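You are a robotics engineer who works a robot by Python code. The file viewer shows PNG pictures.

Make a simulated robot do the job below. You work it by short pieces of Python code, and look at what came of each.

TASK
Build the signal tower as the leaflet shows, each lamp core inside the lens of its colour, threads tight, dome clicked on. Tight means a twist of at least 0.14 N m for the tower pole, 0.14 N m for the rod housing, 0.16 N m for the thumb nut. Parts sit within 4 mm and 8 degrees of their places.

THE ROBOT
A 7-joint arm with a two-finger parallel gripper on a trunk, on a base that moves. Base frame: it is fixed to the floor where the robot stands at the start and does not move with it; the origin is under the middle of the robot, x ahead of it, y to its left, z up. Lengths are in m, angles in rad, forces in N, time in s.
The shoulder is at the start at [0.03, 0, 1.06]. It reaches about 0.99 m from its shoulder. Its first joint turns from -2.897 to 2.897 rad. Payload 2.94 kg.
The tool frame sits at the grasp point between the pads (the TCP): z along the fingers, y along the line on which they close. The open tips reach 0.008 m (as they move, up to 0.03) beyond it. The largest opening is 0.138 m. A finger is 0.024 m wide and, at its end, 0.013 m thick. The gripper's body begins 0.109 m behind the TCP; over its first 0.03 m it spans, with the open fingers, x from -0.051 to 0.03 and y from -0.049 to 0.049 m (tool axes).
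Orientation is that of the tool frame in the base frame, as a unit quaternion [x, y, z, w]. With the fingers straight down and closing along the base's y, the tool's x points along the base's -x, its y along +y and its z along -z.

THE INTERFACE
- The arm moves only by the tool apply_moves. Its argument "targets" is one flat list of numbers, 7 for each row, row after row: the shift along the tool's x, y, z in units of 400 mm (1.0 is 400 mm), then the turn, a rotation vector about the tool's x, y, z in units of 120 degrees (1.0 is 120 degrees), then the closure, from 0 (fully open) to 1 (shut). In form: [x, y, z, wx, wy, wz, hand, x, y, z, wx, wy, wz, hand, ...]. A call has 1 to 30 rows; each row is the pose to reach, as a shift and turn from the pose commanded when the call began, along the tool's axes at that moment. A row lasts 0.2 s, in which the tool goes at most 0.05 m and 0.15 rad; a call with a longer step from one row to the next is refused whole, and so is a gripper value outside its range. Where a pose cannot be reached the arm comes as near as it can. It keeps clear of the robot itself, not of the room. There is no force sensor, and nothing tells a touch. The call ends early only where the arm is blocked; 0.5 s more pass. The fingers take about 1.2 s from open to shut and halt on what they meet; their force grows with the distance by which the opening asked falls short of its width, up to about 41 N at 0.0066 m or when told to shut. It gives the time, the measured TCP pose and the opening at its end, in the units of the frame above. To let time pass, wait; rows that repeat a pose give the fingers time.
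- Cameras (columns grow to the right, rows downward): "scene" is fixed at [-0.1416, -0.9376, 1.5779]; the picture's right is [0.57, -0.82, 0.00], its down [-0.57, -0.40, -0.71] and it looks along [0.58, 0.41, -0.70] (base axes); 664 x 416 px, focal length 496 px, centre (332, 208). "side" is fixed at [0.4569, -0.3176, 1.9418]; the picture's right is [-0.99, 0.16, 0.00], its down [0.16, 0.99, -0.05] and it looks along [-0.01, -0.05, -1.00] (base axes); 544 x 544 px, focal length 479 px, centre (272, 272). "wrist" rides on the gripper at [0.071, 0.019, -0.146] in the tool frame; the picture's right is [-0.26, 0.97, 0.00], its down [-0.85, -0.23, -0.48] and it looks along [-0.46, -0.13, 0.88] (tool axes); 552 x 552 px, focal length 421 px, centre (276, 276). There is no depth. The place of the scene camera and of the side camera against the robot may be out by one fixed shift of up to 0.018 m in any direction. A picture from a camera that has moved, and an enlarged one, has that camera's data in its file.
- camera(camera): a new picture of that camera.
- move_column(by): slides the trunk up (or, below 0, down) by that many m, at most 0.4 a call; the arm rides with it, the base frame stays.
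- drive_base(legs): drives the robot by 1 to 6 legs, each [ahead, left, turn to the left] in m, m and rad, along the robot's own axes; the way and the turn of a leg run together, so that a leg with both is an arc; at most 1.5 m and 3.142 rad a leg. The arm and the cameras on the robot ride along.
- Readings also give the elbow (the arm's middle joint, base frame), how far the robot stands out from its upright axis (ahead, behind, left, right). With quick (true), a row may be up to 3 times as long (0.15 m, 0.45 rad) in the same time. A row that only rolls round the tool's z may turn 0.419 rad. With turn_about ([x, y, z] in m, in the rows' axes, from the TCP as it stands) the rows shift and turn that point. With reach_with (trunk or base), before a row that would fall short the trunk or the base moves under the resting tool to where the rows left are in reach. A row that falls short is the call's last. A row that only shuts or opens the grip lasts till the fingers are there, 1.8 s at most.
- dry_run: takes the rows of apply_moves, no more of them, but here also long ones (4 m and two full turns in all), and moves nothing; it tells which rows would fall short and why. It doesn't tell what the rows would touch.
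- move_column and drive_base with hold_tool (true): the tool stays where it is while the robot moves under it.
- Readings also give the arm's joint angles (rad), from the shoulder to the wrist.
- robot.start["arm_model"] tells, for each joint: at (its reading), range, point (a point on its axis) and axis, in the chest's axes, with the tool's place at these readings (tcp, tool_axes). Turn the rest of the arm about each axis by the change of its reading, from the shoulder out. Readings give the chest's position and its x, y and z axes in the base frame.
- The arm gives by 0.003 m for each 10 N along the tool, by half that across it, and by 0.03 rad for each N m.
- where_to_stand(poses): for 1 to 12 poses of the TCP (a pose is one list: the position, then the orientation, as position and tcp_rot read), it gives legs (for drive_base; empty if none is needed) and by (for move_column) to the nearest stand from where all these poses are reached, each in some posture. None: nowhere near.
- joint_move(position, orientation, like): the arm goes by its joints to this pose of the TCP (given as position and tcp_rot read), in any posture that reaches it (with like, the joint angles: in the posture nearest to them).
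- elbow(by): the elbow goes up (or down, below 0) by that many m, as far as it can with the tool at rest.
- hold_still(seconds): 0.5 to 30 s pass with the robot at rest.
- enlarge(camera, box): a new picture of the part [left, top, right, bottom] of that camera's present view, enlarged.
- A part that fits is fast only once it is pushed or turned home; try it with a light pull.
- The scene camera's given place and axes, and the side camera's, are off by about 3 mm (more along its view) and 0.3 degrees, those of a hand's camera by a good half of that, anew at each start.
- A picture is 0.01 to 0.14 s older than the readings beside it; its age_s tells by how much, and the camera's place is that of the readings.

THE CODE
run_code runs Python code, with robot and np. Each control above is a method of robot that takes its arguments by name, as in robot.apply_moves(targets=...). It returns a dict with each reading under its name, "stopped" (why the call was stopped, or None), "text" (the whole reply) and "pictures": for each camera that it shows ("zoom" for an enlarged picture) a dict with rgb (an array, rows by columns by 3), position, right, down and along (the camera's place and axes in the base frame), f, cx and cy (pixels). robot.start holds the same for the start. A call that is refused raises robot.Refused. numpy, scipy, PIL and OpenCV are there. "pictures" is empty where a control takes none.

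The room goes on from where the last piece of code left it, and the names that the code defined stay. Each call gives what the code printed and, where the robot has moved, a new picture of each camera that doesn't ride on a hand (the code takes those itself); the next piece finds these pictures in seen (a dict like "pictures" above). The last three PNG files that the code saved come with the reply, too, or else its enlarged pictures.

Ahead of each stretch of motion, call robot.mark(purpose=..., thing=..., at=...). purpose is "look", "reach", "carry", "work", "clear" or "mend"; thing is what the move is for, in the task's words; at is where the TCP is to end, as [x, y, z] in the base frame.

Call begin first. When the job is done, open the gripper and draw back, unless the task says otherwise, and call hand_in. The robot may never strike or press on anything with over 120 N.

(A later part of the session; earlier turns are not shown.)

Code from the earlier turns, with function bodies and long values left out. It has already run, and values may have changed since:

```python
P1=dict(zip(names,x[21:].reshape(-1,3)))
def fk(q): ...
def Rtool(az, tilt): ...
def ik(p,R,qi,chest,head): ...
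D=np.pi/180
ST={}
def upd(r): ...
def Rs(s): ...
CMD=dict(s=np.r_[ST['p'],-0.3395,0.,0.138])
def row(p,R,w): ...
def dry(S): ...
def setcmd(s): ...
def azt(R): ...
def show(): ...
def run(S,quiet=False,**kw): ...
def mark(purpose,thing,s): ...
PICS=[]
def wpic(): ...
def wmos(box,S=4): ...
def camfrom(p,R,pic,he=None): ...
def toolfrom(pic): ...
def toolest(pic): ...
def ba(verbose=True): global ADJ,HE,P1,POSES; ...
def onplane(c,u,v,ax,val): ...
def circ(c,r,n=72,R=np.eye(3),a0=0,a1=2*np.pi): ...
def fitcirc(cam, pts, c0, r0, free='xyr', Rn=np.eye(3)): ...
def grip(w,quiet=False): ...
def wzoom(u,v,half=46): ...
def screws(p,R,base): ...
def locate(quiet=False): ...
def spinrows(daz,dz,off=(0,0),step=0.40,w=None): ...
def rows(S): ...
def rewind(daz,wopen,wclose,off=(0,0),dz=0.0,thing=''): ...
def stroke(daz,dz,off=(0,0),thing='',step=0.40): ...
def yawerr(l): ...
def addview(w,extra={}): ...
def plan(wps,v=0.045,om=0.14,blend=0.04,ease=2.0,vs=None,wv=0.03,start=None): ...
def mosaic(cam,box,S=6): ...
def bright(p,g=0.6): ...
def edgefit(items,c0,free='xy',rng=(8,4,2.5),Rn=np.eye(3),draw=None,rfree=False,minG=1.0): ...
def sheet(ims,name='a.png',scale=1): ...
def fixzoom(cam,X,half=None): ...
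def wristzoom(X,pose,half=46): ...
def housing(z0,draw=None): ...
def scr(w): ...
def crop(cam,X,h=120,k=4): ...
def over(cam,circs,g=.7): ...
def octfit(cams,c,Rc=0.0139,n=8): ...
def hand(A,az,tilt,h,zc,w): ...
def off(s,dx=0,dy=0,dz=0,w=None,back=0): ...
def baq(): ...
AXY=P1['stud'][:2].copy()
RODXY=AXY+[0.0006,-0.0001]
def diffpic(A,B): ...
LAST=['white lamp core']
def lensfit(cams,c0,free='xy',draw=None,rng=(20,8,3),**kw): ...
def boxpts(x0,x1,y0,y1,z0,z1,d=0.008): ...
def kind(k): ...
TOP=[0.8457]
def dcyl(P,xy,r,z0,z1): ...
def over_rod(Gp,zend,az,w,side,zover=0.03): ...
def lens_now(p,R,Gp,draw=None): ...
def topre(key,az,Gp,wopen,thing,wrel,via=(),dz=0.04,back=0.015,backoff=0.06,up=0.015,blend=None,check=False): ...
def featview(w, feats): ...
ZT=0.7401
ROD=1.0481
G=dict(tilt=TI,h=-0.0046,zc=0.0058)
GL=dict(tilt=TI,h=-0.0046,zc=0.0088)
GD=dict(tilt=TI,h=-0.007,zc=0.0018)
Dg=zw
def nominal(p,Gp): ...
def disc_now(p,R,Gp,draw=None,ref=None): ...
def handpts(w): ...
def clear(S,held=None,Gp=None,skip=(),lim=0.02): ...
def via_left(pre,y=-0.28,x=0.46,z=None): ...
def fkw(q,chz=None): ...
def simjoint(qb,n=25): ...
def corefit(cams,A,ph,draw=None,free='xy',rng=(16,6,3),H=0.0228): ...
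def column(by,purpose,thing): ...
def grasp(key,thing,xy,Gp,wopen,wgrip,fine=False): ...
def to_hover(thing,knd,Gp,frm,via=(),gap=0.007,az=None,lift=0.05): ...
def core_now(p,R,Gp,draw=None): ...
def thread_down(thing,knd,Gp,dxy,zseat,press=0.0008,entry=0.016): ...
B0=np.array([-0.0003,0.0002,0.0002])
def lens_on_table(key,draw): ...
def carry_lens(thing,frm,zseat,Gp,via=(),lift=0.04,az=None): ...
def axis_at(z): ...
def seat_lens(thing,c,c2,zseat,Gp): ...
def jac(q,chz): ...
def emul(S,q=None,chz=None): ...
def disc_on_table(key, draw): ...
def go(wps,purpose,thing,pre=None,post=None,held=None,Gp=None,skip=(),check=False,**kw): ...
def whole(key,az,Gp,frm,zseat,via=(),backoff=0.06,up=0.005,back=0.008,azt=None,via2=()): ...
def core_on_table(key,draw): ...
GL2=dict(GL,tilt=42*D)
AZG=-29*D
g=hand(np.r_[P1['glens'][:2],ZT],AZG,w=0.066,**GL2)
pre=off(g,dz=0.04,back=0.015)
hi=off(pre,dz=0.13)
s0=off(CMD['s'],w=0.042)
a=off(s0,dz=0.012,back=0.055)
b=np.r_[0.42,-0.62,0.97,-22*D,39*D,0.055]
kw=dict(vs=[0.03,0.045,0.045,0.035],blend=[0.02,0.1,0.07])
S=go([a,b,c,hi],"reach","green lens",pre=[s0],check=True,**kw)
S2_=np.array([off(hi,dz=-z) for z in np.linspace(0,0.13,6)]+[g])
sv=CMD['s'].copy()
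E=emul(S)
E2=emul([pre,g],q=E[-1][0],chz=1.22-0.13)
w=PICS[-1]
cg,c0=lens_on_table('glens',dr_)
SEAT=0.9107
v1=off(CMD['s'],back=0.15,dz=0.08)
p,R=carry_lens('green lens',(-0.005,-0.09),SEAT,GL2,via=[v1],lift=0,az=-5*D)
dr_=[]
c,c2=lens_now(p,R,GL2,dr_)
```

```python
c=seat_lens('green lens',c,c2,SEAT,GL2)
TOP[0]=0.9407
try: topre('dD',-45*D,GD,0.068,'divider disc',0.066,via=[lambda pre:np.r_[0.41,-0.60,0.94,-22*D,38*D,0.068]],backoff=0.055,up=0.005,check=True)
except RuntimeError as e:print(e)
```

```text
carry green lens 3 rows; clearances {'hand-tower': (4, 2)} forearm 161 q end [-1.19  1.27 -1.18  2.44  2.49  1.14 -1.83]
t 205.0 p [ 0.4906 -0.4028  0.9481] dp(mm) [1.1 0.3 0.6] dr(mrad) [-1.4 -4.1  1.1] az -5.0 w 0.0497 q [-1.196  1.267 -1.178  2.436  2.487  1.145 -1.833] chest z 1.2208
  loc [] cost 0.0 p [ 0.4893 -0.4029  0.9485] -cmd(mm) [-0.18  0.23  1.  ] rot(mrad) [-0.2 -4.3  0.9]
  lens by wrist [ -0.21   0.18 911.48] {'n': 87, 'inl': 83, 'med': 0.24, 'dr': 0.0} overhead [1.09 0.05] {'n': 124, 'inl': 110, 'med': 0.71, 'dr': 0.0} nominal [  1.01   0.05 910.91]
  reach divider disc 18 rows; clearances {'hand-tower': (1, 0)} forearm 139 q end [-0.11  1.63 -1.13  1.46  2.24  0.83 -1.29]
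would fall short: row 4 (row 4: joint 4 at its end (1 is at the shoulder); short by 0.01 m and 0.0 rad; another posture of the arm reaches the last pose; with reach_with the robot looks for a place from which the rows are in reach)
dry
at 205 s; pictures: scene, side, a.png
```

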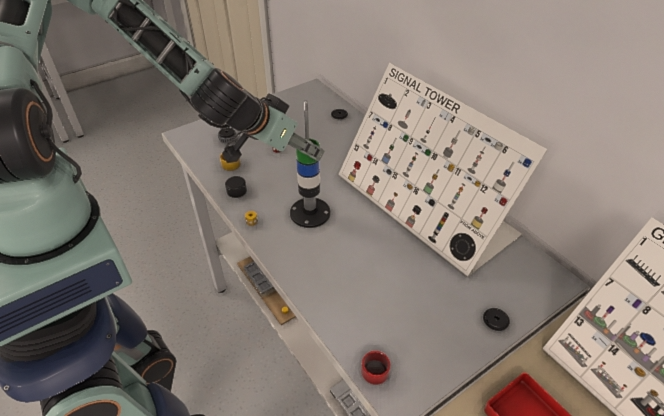

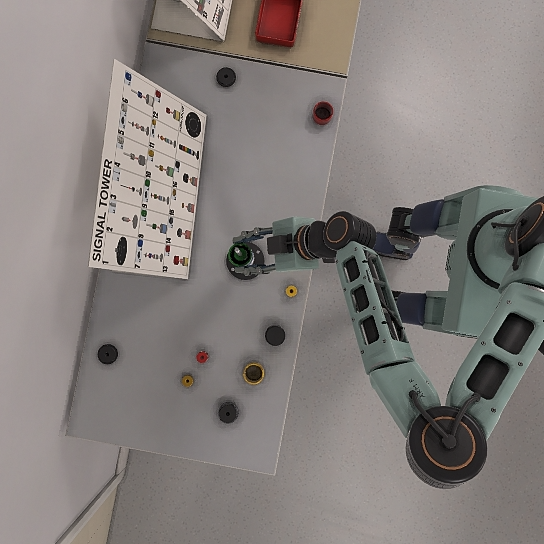

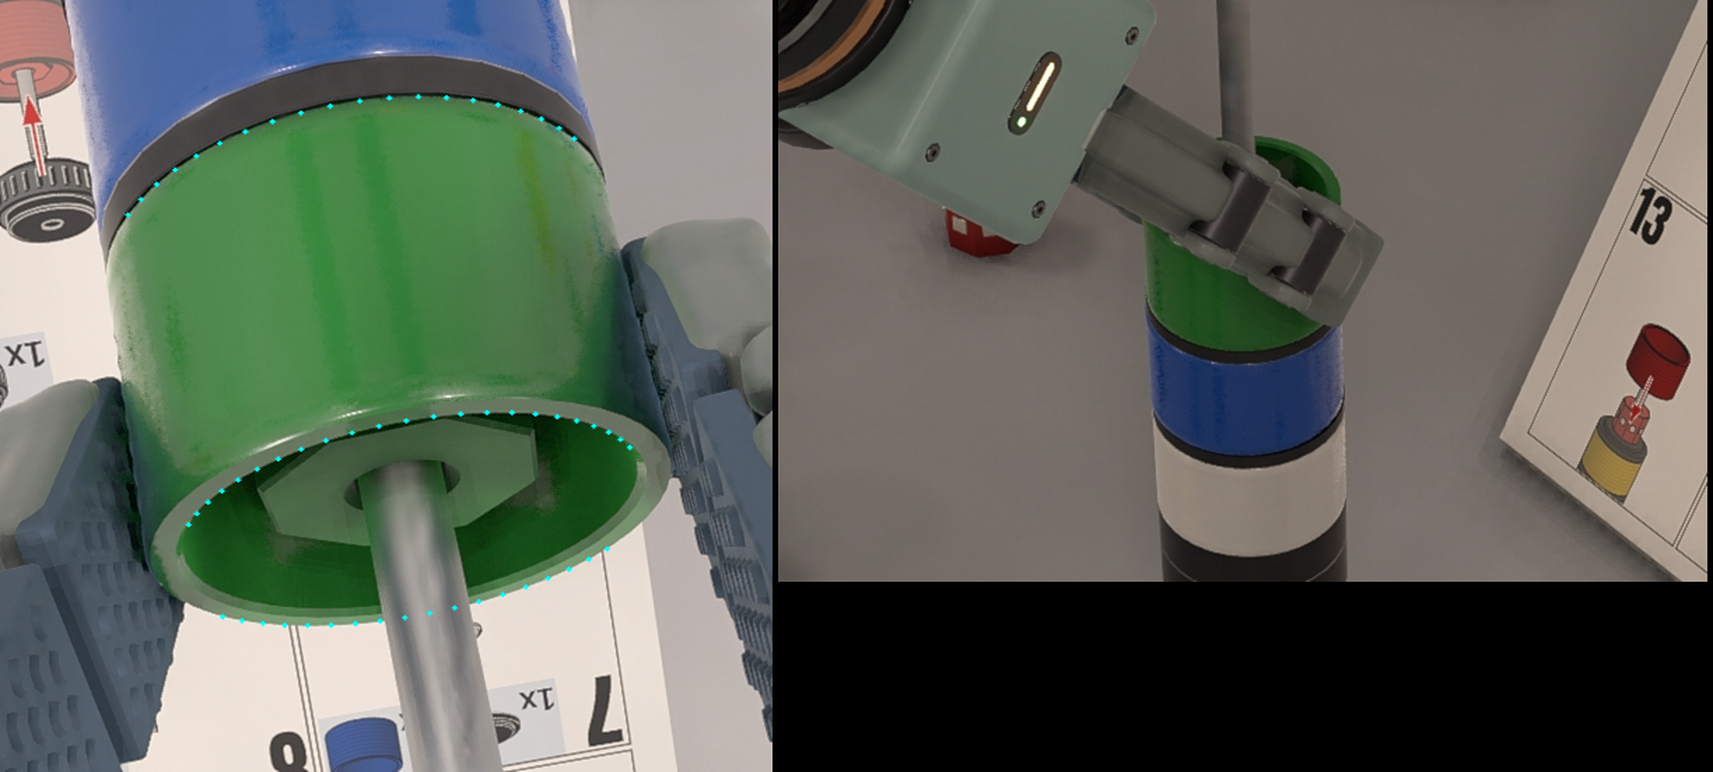

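```python
def topre(key,az,Gp,wopen,thing,wrel,via=(),dz=0.04,back=0.015,backoff=0.055,up=0.008,blend=None,check=False,tb=33*D):
    g=hand(np.r_[P1[key][:2],ZT],az,w=wopen,**Gp);g[:3]-=B0;pre=off(g,dz=dz,back=back)
    s0=off(CMD['s'],w=wrel);a=off(s0,dz=up,back=backoff);a[4]=tb
    wps=[a]+[v(pre) if callable(v) else v for v in via]+[pre]
    kw=dict(vs=[0.03]+[0.045]*(len(wps)-2)+[0.035 if via else 0.045],blend=blend or [0.02]+[0.08]*len(via))
    go(wps,"reach",thing,pre=[s0],check=True,**kw)
    if check:return
    mark("clear",LAST[0],s0);run([s0],quiet=True)
    S=plan(wps,**kw);mark("reach",thing,S[-1]);run(S)
    LAST[0]=thing
    locate();return PICS[-1]
w=topre('dD',-45*D,GD,0.068,'divider disc',0.066,via=[np.r_[0.41,-0.62,0.94,-22*D,35*D,0.068]])
dr_=[];c,c3,c0=disc_on_table('dD',dr_);sheet(dr_+[w['rgb']],scale=1.3)
```

```text
reach divider disc 18 rows; clearances {'hand-tower': (1, 0)} forearm 146 q end [-0.1   1.6  -1.1   1.46  2.22  0.82 -1.31]
t 209.6 p [ 0.4601 -0.8605  0.8106] dp(mm) [-0.8 -0.8 -0.9] dr(mrad) [ 5.8 -2.9 -0.1] az -45.0 w 0.067 q [-0.094  1.616 -1.098  1.445  2.227  0.82  -1.311] chest z 1.2254
  loc [] cost 0.0 p [ 0.46   -0.8615  0.8109] -cmd(mm) [-0.92 -1.79 -0.65] rot(mrad) [ 6.2 -2.4  1.2]
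   dD xy-fit [ 0.97 -1.45  0.  ] {'n': 65, 'inl': 32, 'med': 1.24, 'dr': 0.0} xyz-fit [ 0.78 -1.15  0.4 ] {'n': 105, 'inl': 74, 'med': 0.44, 'dr': 0.0}
at 210 s; pictures: scene, side, a.png
```

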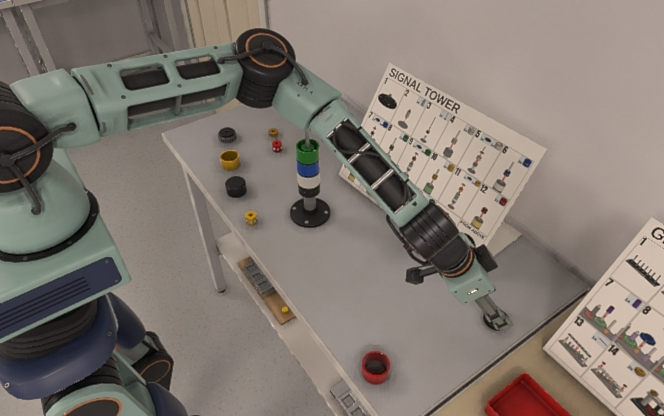

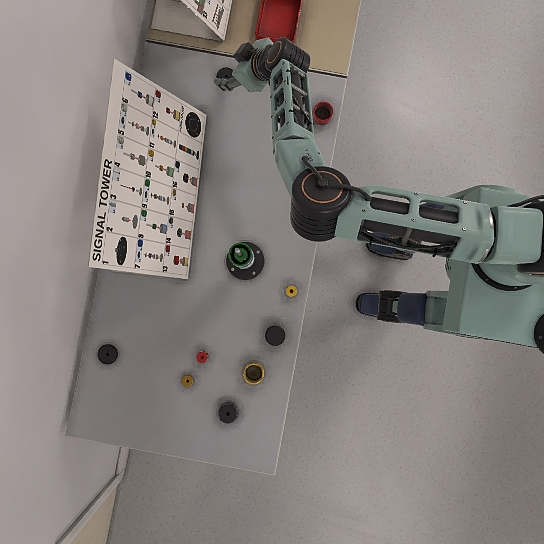

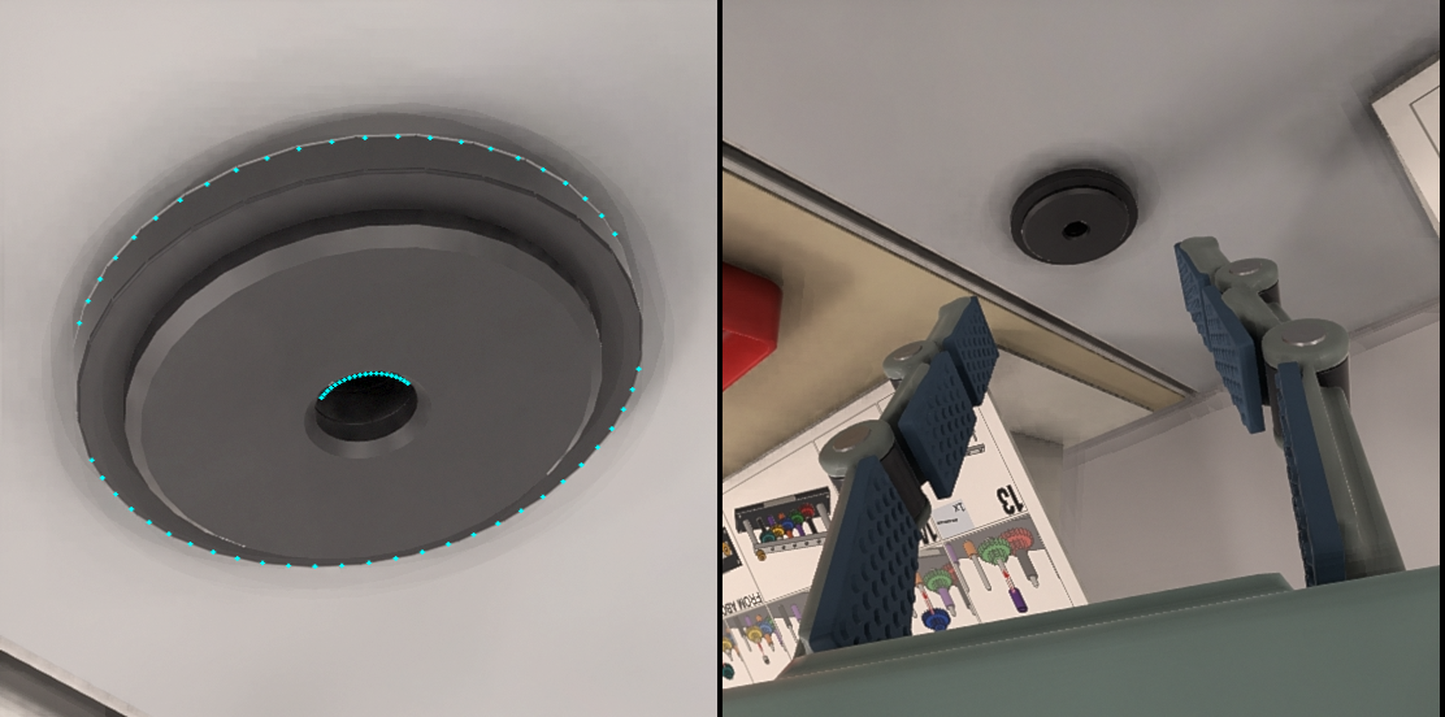

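```python
grasp('dD','divider disc',c0[:2]+[0.0003,-0.0007],dict(GD,zc=0.0026),0.064,0.046,fine=True);assert 0.049<ST['w']<0.051
p,R=PICS[-1]['pose'];zg=wristzoom(c0+[0,0,.005],(p,R),85);sheet([bright(zg)['rgb'],bright(Dg)['rgb']],scale=1.4)
```

```text
reach divider disc 7 rows; clearances {'hand-table': (2, 5)} forearm 142 q end [-0.05  1.69 -1.07  1.32  2.25  0.75 -1.28]
t 211.5 p [ 0.4731 -0.8675  0.7732] dp(mm) [0.6 1.4 0. ] dr(mrad) [3.9 0.6 3.3] az -45.0 w 0.0499 q [-0.044  1.684 -1.065  1.311  2.238  0.747 -1.283] chest z 1.2254
at 212 s; pictures: scene, side, a.png
```

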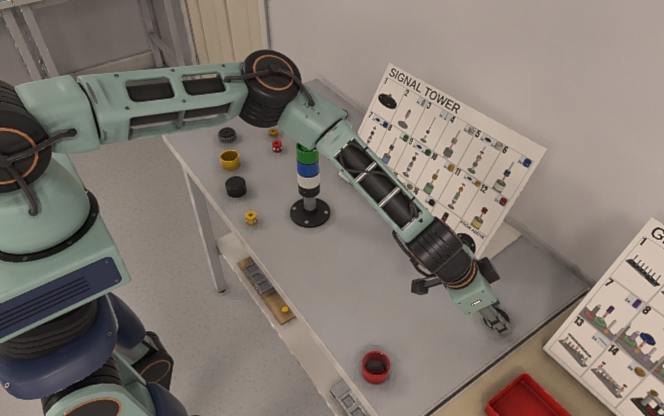

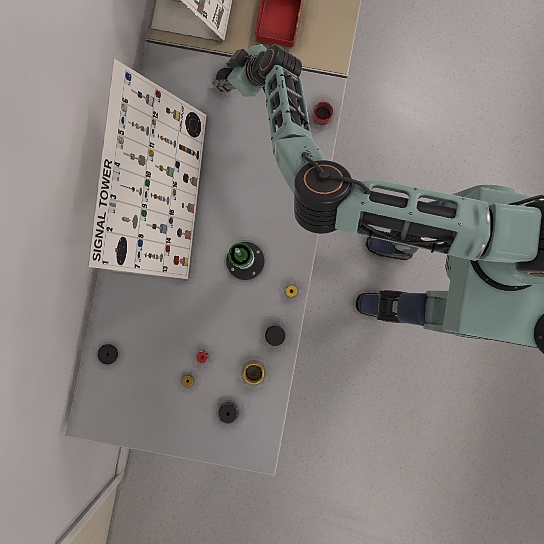

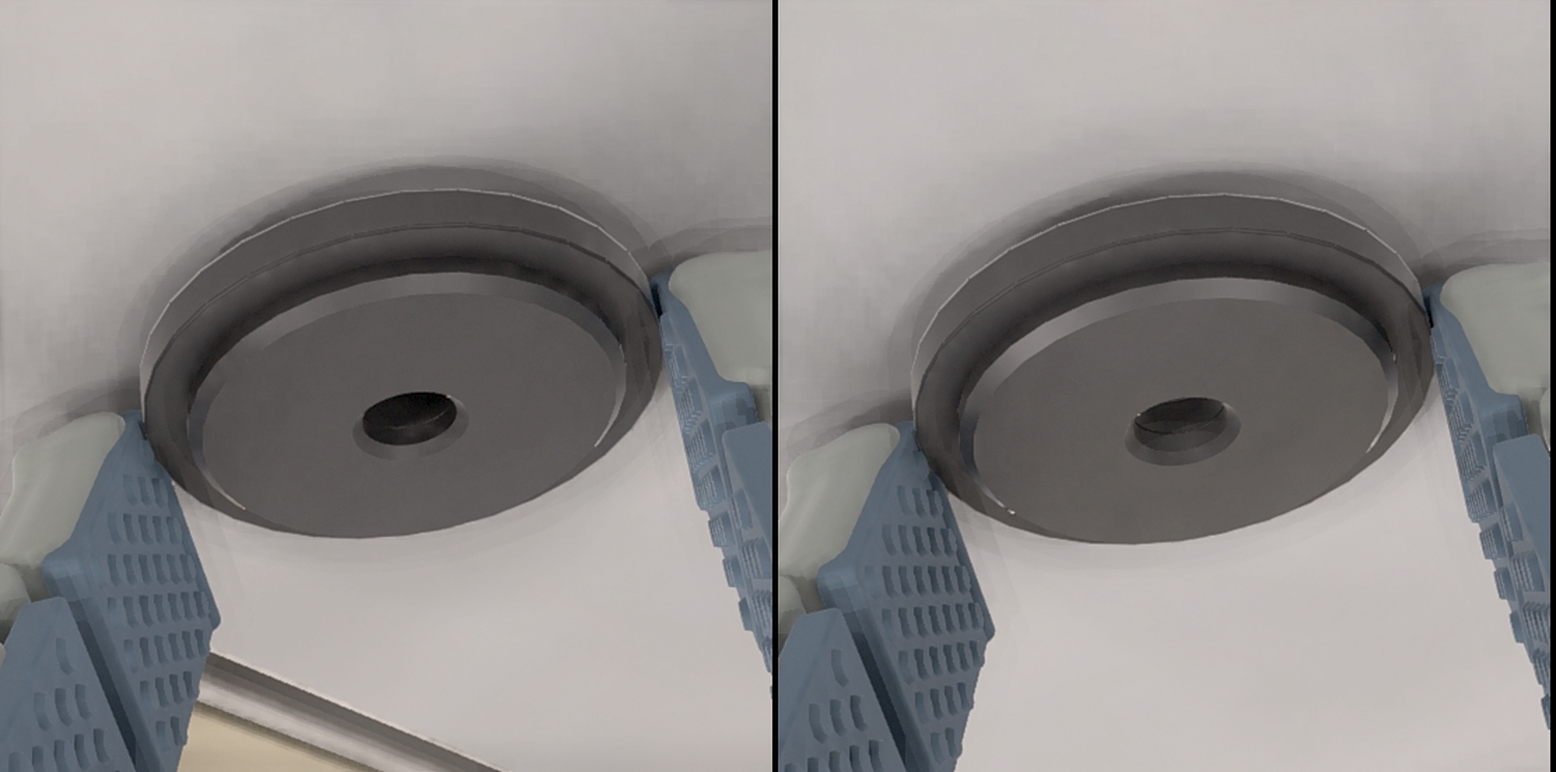

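```python
p,R=to_hover('divider disc','disc',GD,(-0.005,-0.08))
dr_=[];c,c2,zt=disc_now(p,R,GD,dr_)
dr_.append(over(crop(zt,np.r_[RODXY,ROD],40,8),[(np.r_[RODXY,ROD],0.0029)],.5));sheet(dr_)
```

```text
carry divider disc 19 rows; clearances {'hand-table': (5, 0)} forearm 145 q end [-1.39  1.04 -1.62  2.34  1.77  1.01 -1.33]
t 215.8 p [ 0.4944 -0.4019  1.0843] dp(mm) [ 0.2  0.8 -2. ] dr(mrad) [2.7 5.2 1. ] az -10.0 w 0.0499 q [-1.386  1.063 -1.621  2.332  1.777  1.028 -1.321] chest z 1.2259
  disc by wrist [  -0.82    0.64 1053.42] {'n': 64, 'inl': 59, 'med': 0.3, 'dr': 0.0} overhead [0.1  0.13] {'n': 146, 'inl': 107, 'med': 0.57, 'dr': 0.0} nominal [  -0.19    0.58 1053.41]
at 216 s; pictures: scene, side, a.png
```

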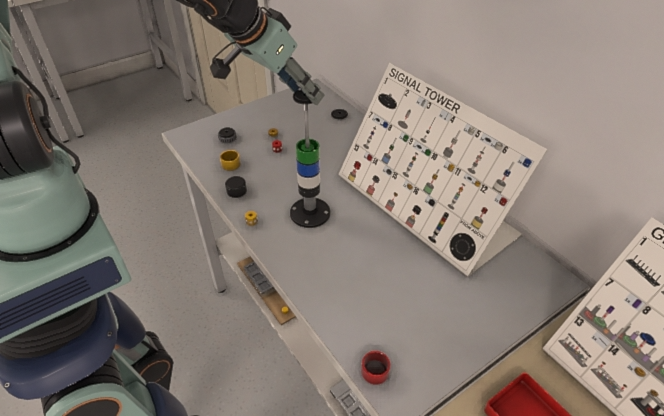

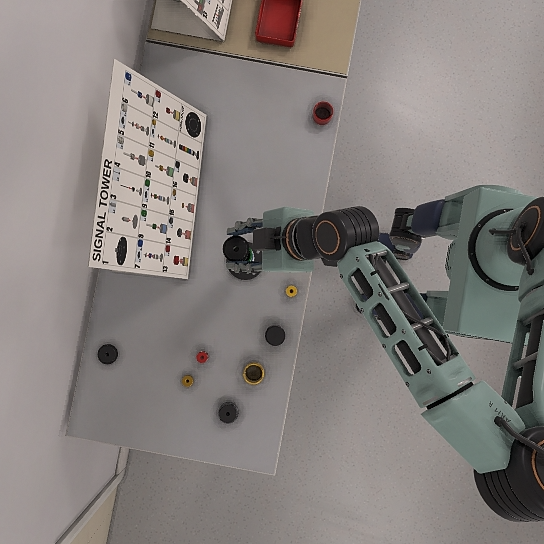

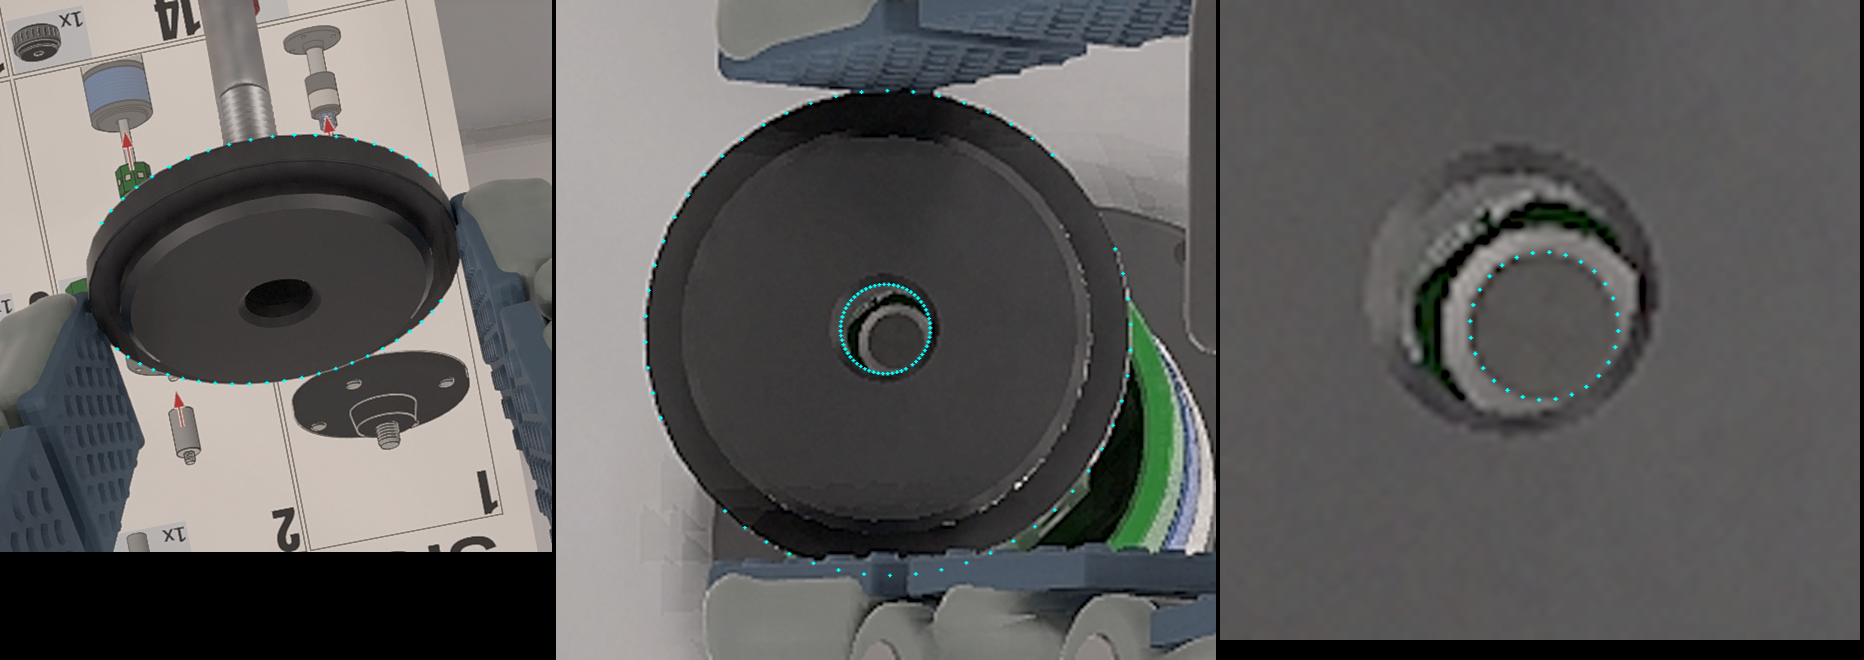

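```python
p,R=thread_down('divider disc','disc',GD,c2[:2]-RODXY,0.9382,press=0.0003)
dr_=[];c,c2,zt=disc_now(p,R,GD,dr_);sheet([dr_[0],fixzoom('scene',np.r_[AXY,0.935])['rgb']],scale=1.4)
TOP[0]=0.948
for az in [-54,36]:whole('ycore',az*D,G,(-0.02,0.06),0.948,backoff=0.055)
```

```text
carry divider disc 9 rows; clearances {'hand-tower': (1, 8)} forearm 160 q end [-1.26  1.25 -1.3   2.36  2.2   1.03 -1.53]
t 217.9 p [ 0.4928 -0.4015  0.9701] dp(mm) [-1.3  1.4  1. ] dr(mrad) [-0.4 -0.9  2.3] az -10.0 w 0.0499 q [-1.267  1.258 -1.307  2.361  2.197  1.037 -1.52 ] chest z 1.2262
  loc [] cost 0.0 p [ 0.4931 -0.402   0.9699] -cmd(mm) [-1.05  0.86  0.79] rot(mrad) [-0.4 -0.4  1. ]
  disc by wrist [ -1.43   0.74 938.36] {'n': 60, 'inl': 57, 'med': 0.26, 'dr': 0.0} overhead [-0.64  0.02] {'n': 130, 'inl': 78, 'med': 0.9, 'dr': 0.0} nominal [ -0.95   0.73 938.29]
ycore -54 every row is in reach
   at grasp [-1.51  1.36 -0.65  2.16  2.64  0.12 -0.76] end [-0.93  0.66 -0.85  2.38  2.34  0.51 -2.08] min [-1.61  0.29 -1.38  2.16  1.28  0.08 -2.08] max [-0.93  1.36 -0.65  2.54  2.64  1.08 -0.76]
ycore 36 every row is in reach
   at grasp [-1.13  1.74 -0.86  2.31  2.64  1.64 -2.39] end [-1.29  1.26 -1.36  2.38  2.16  1.06 -1.49] min [-1.59  1.1  -1.75  2.31  1.71  1.05 -2.39] max [-1.13  1.74 -0.86  2.55  2.64  1.7  -1.19]
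at 218 s; pictures: scene, side, a.png
```

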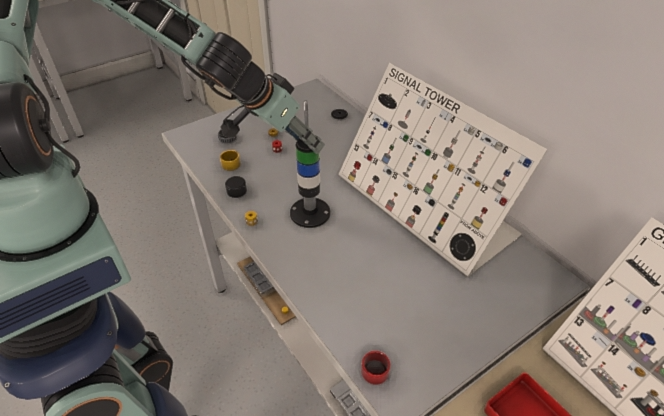

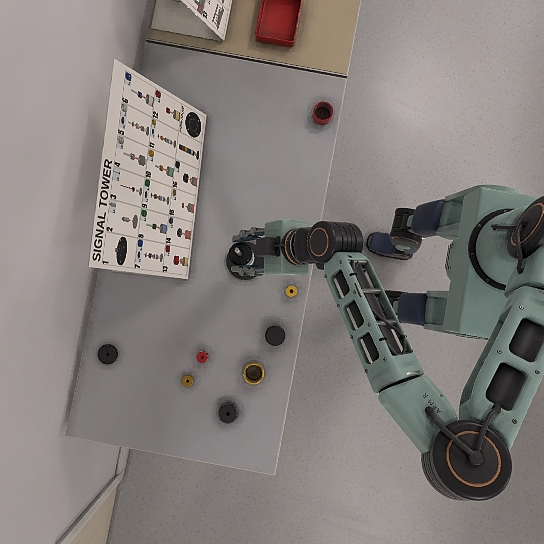

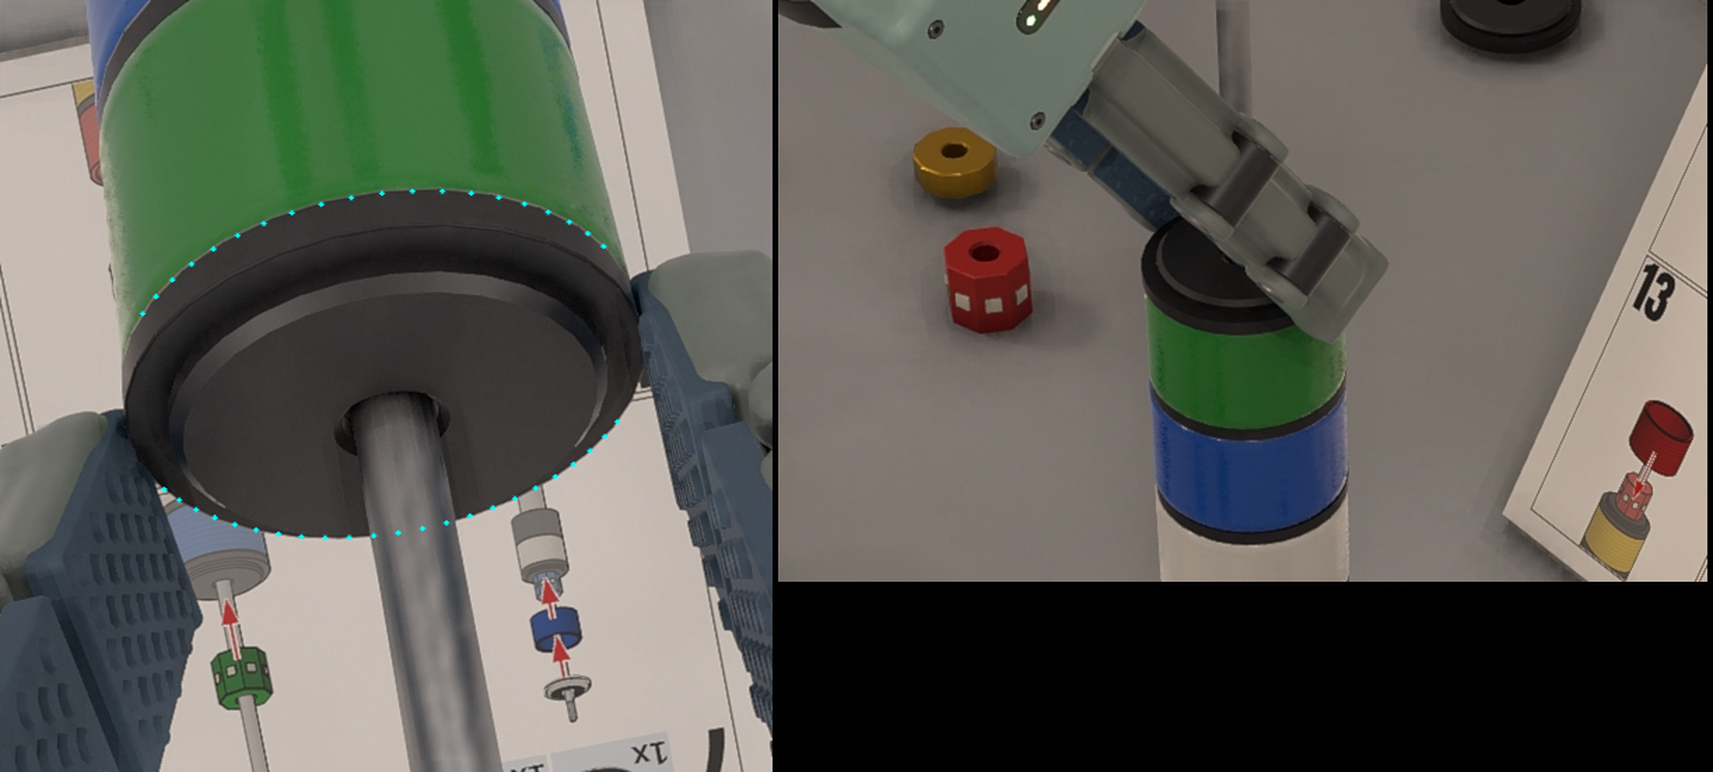

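```python
w=topre('ycore',-54*D,G,0.044,'yellow lamp core',0.064,back=0.008,up=0.005)
dr_=[];cg,c0=core_on_table('ycore',dr_);sheet(dr_+[w['rgb'],fixzoom('scene',np.r_[AXY,0.92])['rgb']])
```

```text
reach yellow lamp core 11 rows; clearances {'hand-tower': (1, 0)} forearm 160 q end [-1.53  1.24 -0.68  2.23  2.55  0.08 -0.74]
t 221.3 p [ 0.3899 -0.2947  0.8157] dp(mm) [0.1 0.6 0.2] dr(mrad) [ 0.3 -3.  -1.8] az -54.0 w 0.0442 q [-1.538  1.243 -0.682  2.229  2.505  0.084 -0.679] chest z 1.226
  loc [('s4', np.float64(1.12))] cost 0.4 p [ 0.3892 -0.2948  0.8152] -cmd(mm) [-0.58  0.5  -0.31] rot(mrad) [ 0.8 -4.3 -2.2]
   ycore [ 0.32 -0.48  0.  ] {'ph': np.float64(-53.5), 'n': 48, 'inl': 29}
at 221 s; pictures: scene, side, a.png
```

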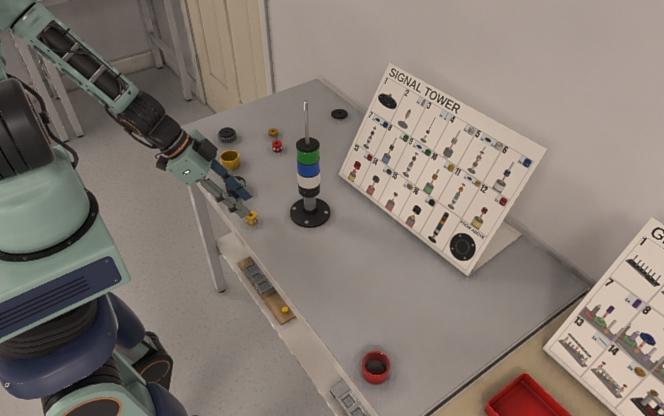

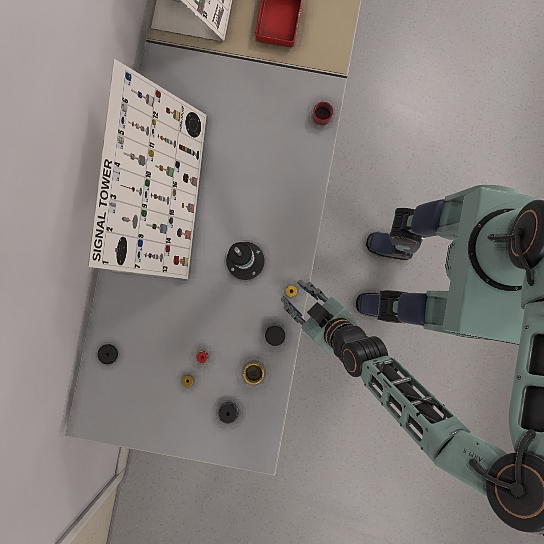

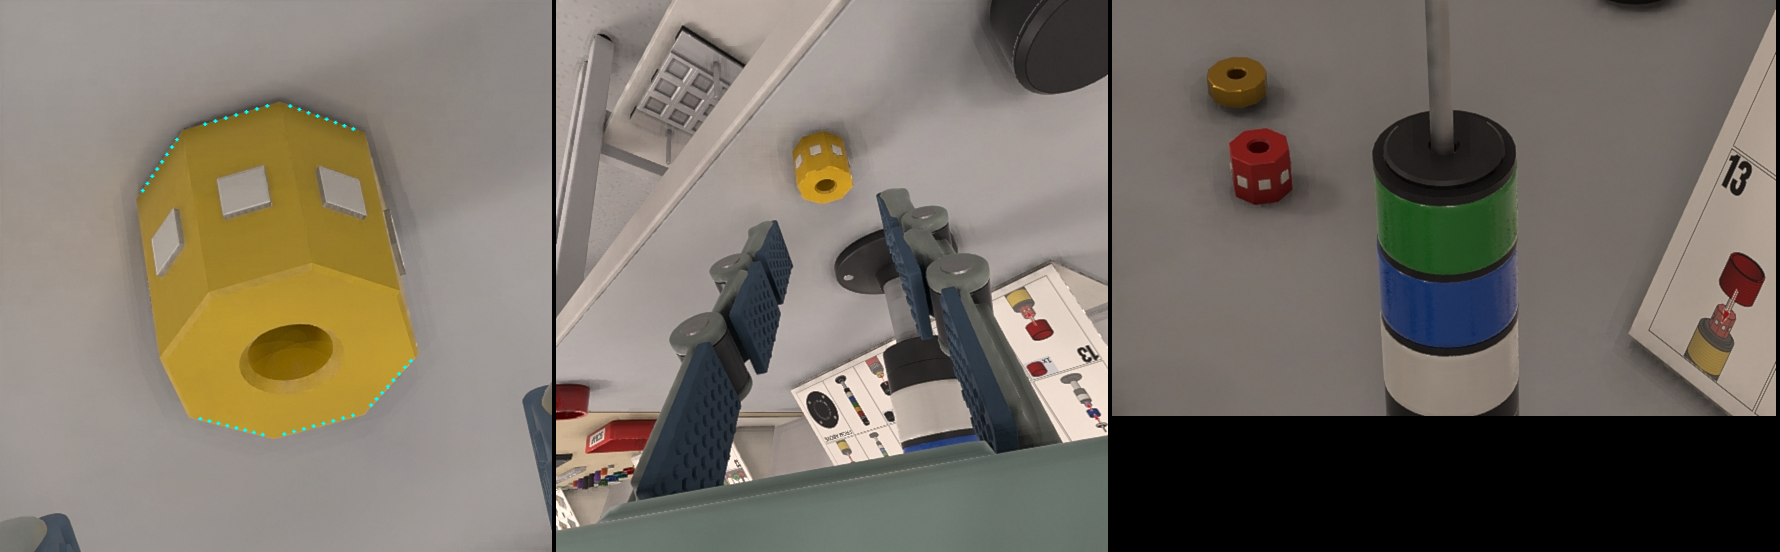

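```python
grasp('ycore','yellow lamp core',cg[:2],G,0.040,0.0225);assert 0.025<ST['w']<0.028
p,R=to_hover('yellow lamp core','core',G,(-0.02,0.06))
dr_=[];A,c2=core_now(p,R,G,dr_);sheet(dr_)
```

```text
reach yellow lamp core 6 rows; clearances {'hand-table': (5, 5)} forearm 244 q end [-1.52  1.37 -0.66  2.16  2.54  0.13 -0.66]
t 223.0 p [ 0.3942 -0.3008  0.7753] dp(mm) [-0.9  1.7 -0.7] dr(mrad) [ 0.3 -3.  -1.8] az -54.0 w 0.026 q [-1.534  1.375 -0.675  2.159  2.456  0.136 -0.562] chest z 1.2244
  carry yellow lamp core 14 rows; clearances {'hand-rod': (15, 13), 'hand-table': (8, 0), 'part-rod': (20, 11)} forearm 233 q end [-1.37  0.6  -1.41  2.34  1.64  0.57 -1.4 ]
t 226.1 p [ 0.4916 -0.4021  1.091 ] dp(mm) [-0.3  0.2  0.7] dr(mrad) [ 0.2 -0.9  0.4] az -10.0 w 0.026 q [-1.375  0.639 -1.429  2.339  1.653  0.607 -1.405] chest z 1.2256
  core by wrist [   0.59   -0.25 1054.84] {'ph': np.float64(-9.2), 'n': 44, 'inl': 25} overhead [ 0.33 -0.2 ] {'ph': np.float64(-9.1), 'n': 56, 'inl': 25} nominal [  -0.24    0.14 1054.84]
at 226 s; pictures: scene, side, a.png
```

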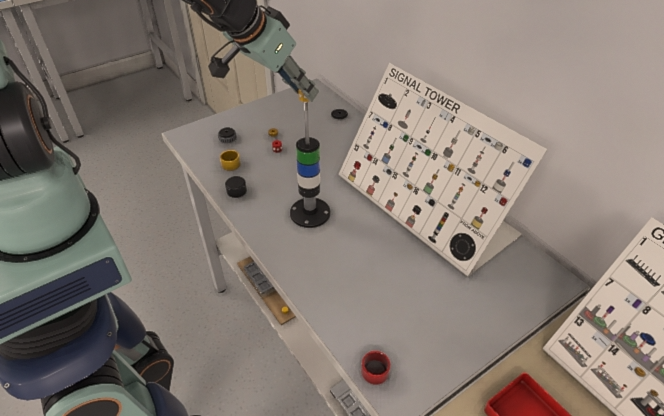

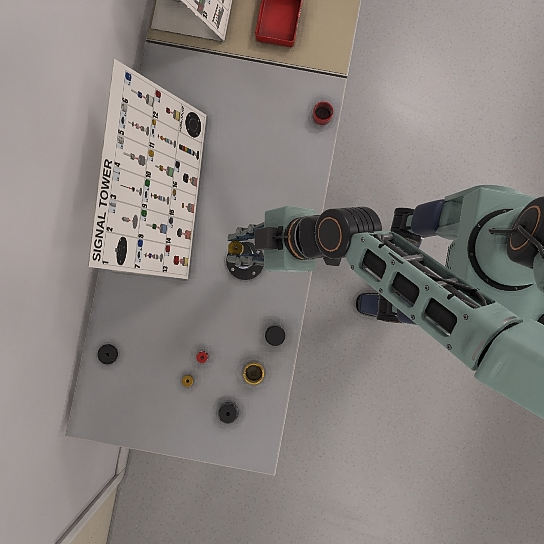

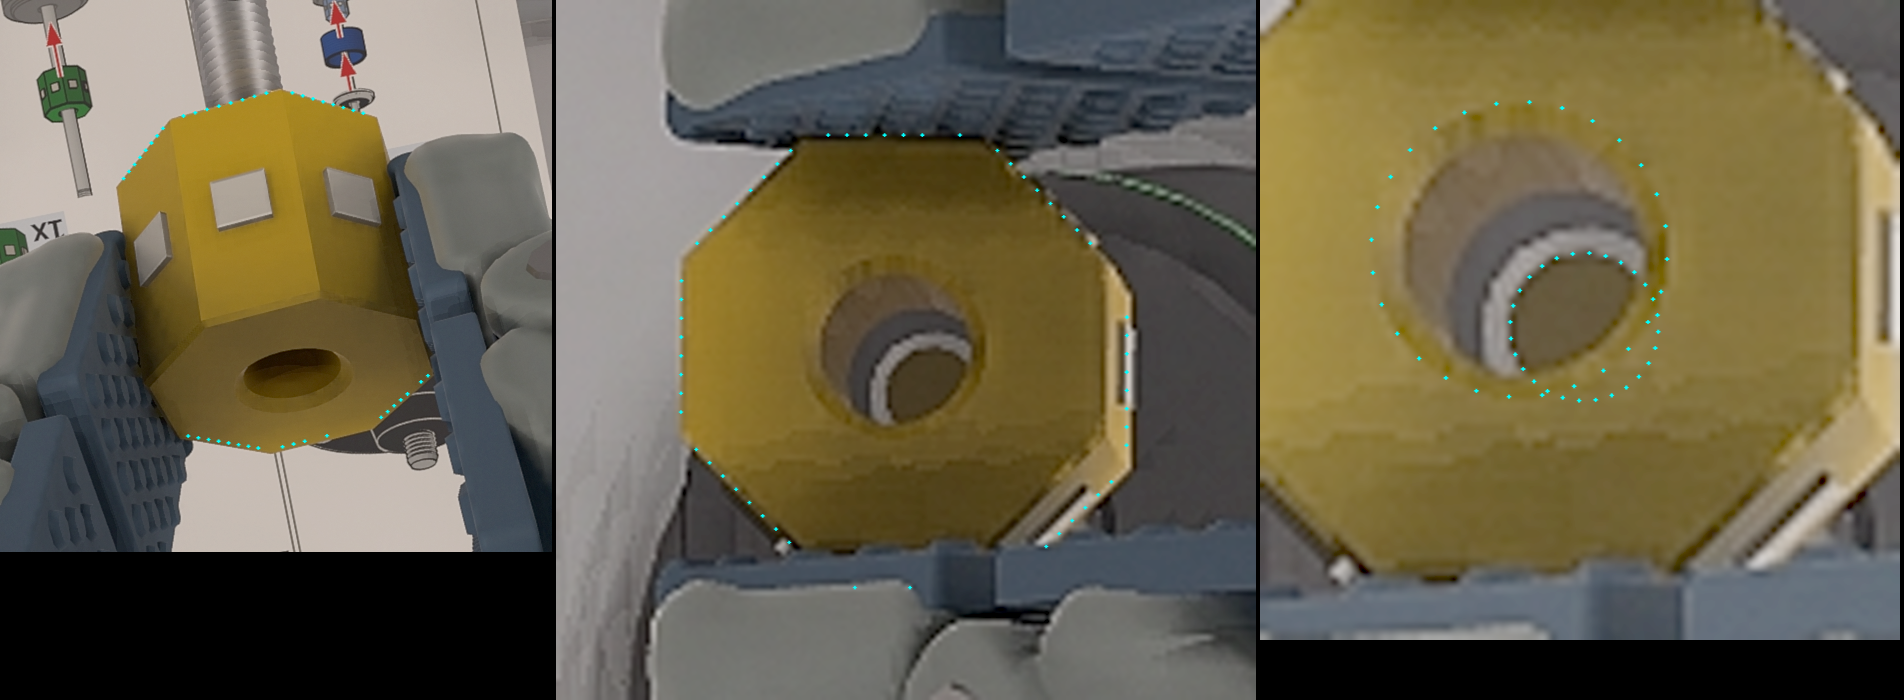

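```python
p,R=thread_down('yellow lamp core','core',G,c2[:2]-RODXY,0.9482)
A=nominal(p,G);zw=wristzoom(A+[0,0,.008],(p,R),70);dr_=[];c,i=corefit([zw],A,CMD['s'][3],dr_,rng=(24,10,4));print(A,c,i)
assert abs(A[2]-0.948)<0.002 and np.linalg.norm(c[:2]-AXY)<0.003
w=topre('ylens',10*D,GL,0.068,'yellow lens',0.042,via=[lambda pre:via_left(pre,y=-0.24,x=0.45,z=0.95)])
cg,c0=lens_on_table('ylens',dr_);sheet(dr_+[w['rgb']])
```

```text
carry yellow lamp core 9 rows; clearances {'hand-rod': (9, 6), 'hand-tower': (4, 8)} forearm 172 q end [-1.17  0.93 -1.15  2.38  2.18  0.76 -1.75]
t 228.2 p [ 0.4909 -0.4014  0.9824] dp(mm) [-0.6  0.7 -0.2] dr(mrad) [-0.4 -0.9  2.3] az -10.0 w 0.026 q [-1.173  0.939 -1.155  2.374  2.18   0.775 -1.737] chest z 1.2256
  loc [] cost 0.0 p [ 0.4911 -0.4021  0.9826] -cmd(mm) [-0.4   0.04  0.  ] rot(mrad) [-0.2 -1.4  2. ]
[ 0.5024 -0.4041  0.947 ] [ 0.5032 -0.4045  0.947 ] {'ph': np.float64(-9.5), 'n': 45, 'inl': 25}
  reach yellow lens 14 rows; clearances {'hand-rod': (10, 0), 'hand-tower': (4, 0)} forearm 172 q end [-1.57  1.33 -0.82  2.1   2.66  0.67 -1.72]
t 231.7 p [ 0.4979 -0.1308  0.817 ] dp(mm) [-0.9  0.9 -1.5] dr(mrad) [ 0.2  1.  -2.2] az 10.0 w 0.0684 q [-1.569  1.337 -0.82   2.096  2.653  0.672 -1.705] chest z 1.226
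  loc [] cost 0.0 p [ 0.4987 -0.1314  0.8171] -cmd(mm) [-0.17  0.3  -1.43] rot(mrad) [ 1.   1.8 -1.5]
   ylens [ 0.525  -0.1269  0.7401] {'n': 88, 'inl': 63, 'med': 0.8, 'dr': 0.0} map [ 0.5246 -0.1269  0.7401]
at 232 s; pictures: scene, side, a.png
```

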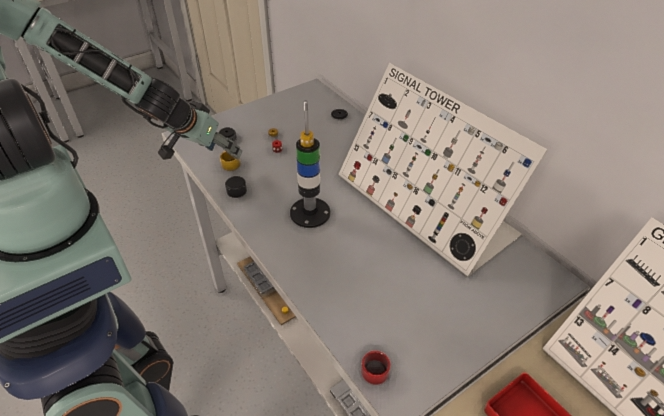

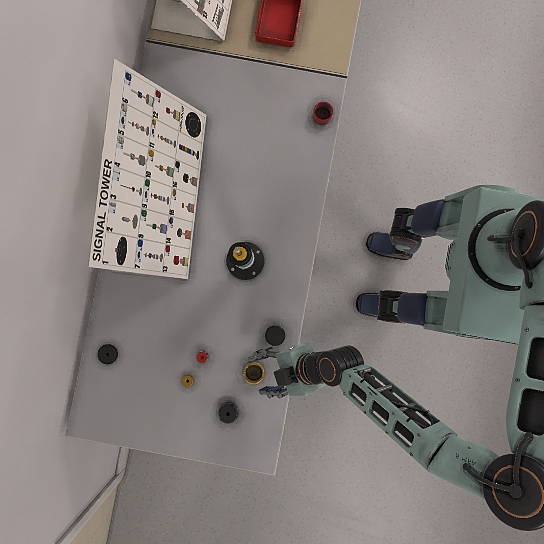

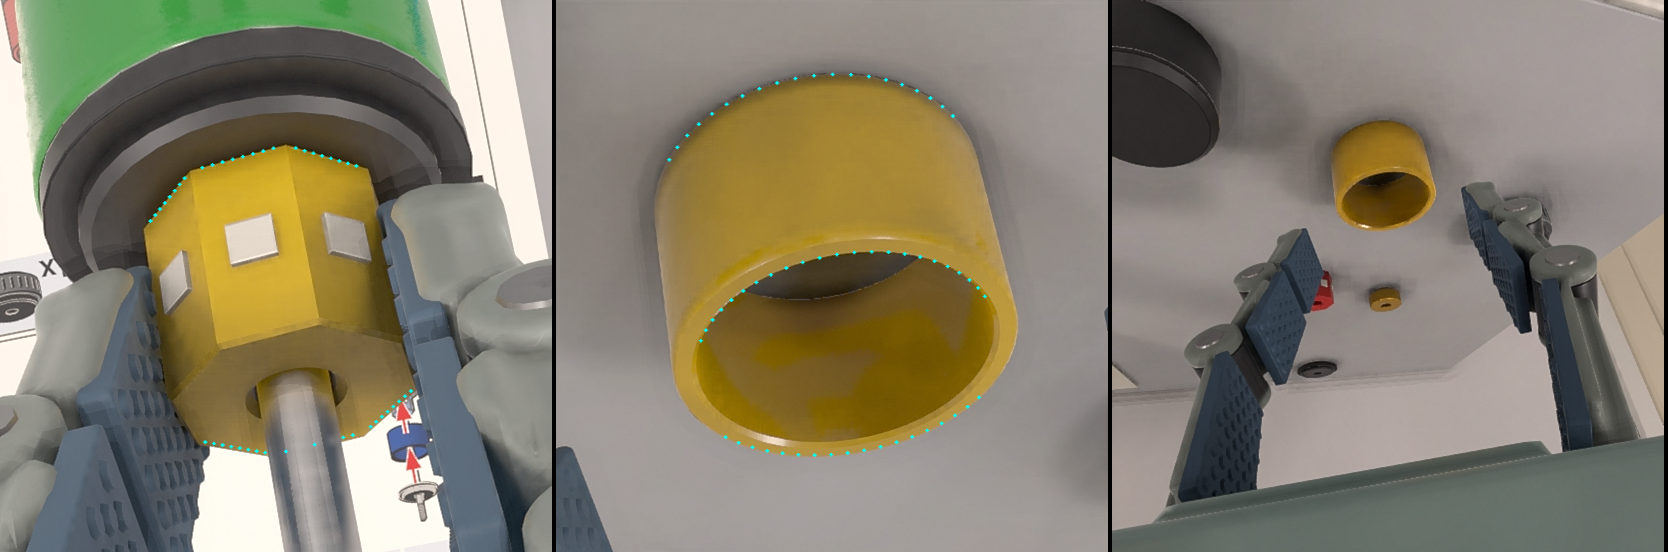

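```python
grasp('ylens','yellow lens',cg[:2],GL,0.064,0.0465);assert 0.049<ST['w']<0.0515
SEAT=0.9449;B0=np.array([-0.0004,0.0003,-0.0006])
p,R=carry_lens('yellow lens',(0.005,0.09),SEAT,GL)
dr_=[];c,c2=lens_now(p,R,GL,dr_);sheet(dr_,scale=1.5)
```

```text
reach yellow lens 6 rows; clearances {'hand-table': (9, 4)} forearm 227 q end [-1.53  1.44 -0.79  1.99  2.7   0.66 -1.7 ]
t 233.6 p [ 0.5122 -0.1302  0.7802] dp(mm) [-1.7 -1.   0.1] dr(mrad) [1.5 1.2 0.3] az 10.0 w 0.0493 q [-1.532  1.438 -0.792  1.988  2.695  0.665 -1.691] chest z 1.226
  carry yellow lens 19 rows; clearances {'hand-tower': (12, 18), 'hand-table': (12, 0)} forearm 177 q end [-0.84  0.58 -0.74  2.38  2.39  0.44 -2.2 ]
t 238.1 p [ 0.4908 -0.4028  0.9891] dp(mm) [-0.7 -0.3 -1. ] dr(mrad) [ 2.9  0.8 -1. ] az -10.0 w 0.0493 q [-1.019  0.705 -0.955  2.377  2.244  0.562 -1.955] chest z 1.2257
  loc [] cost 0.0 p [ 0.4904 -0.4033  0.9893] -cmd(mm) [-1.11 -0.83 -0.79] rot(mrad) [ 2.7  1.2 -1.4]
  lens by wrist [ -1.21  -1.05 950.56] {'n': 87, 'inl': 86, 'med': 0.22, 'dr': 0.0} overhead [-0.45 -0.7 ] {'n': 126, 'inl': 109, 'med': 0.77, 'dr': 0.0} nominal [ -0.71  -1.13 950.71]
at 238 s; pictures: scene, side, a.png
```

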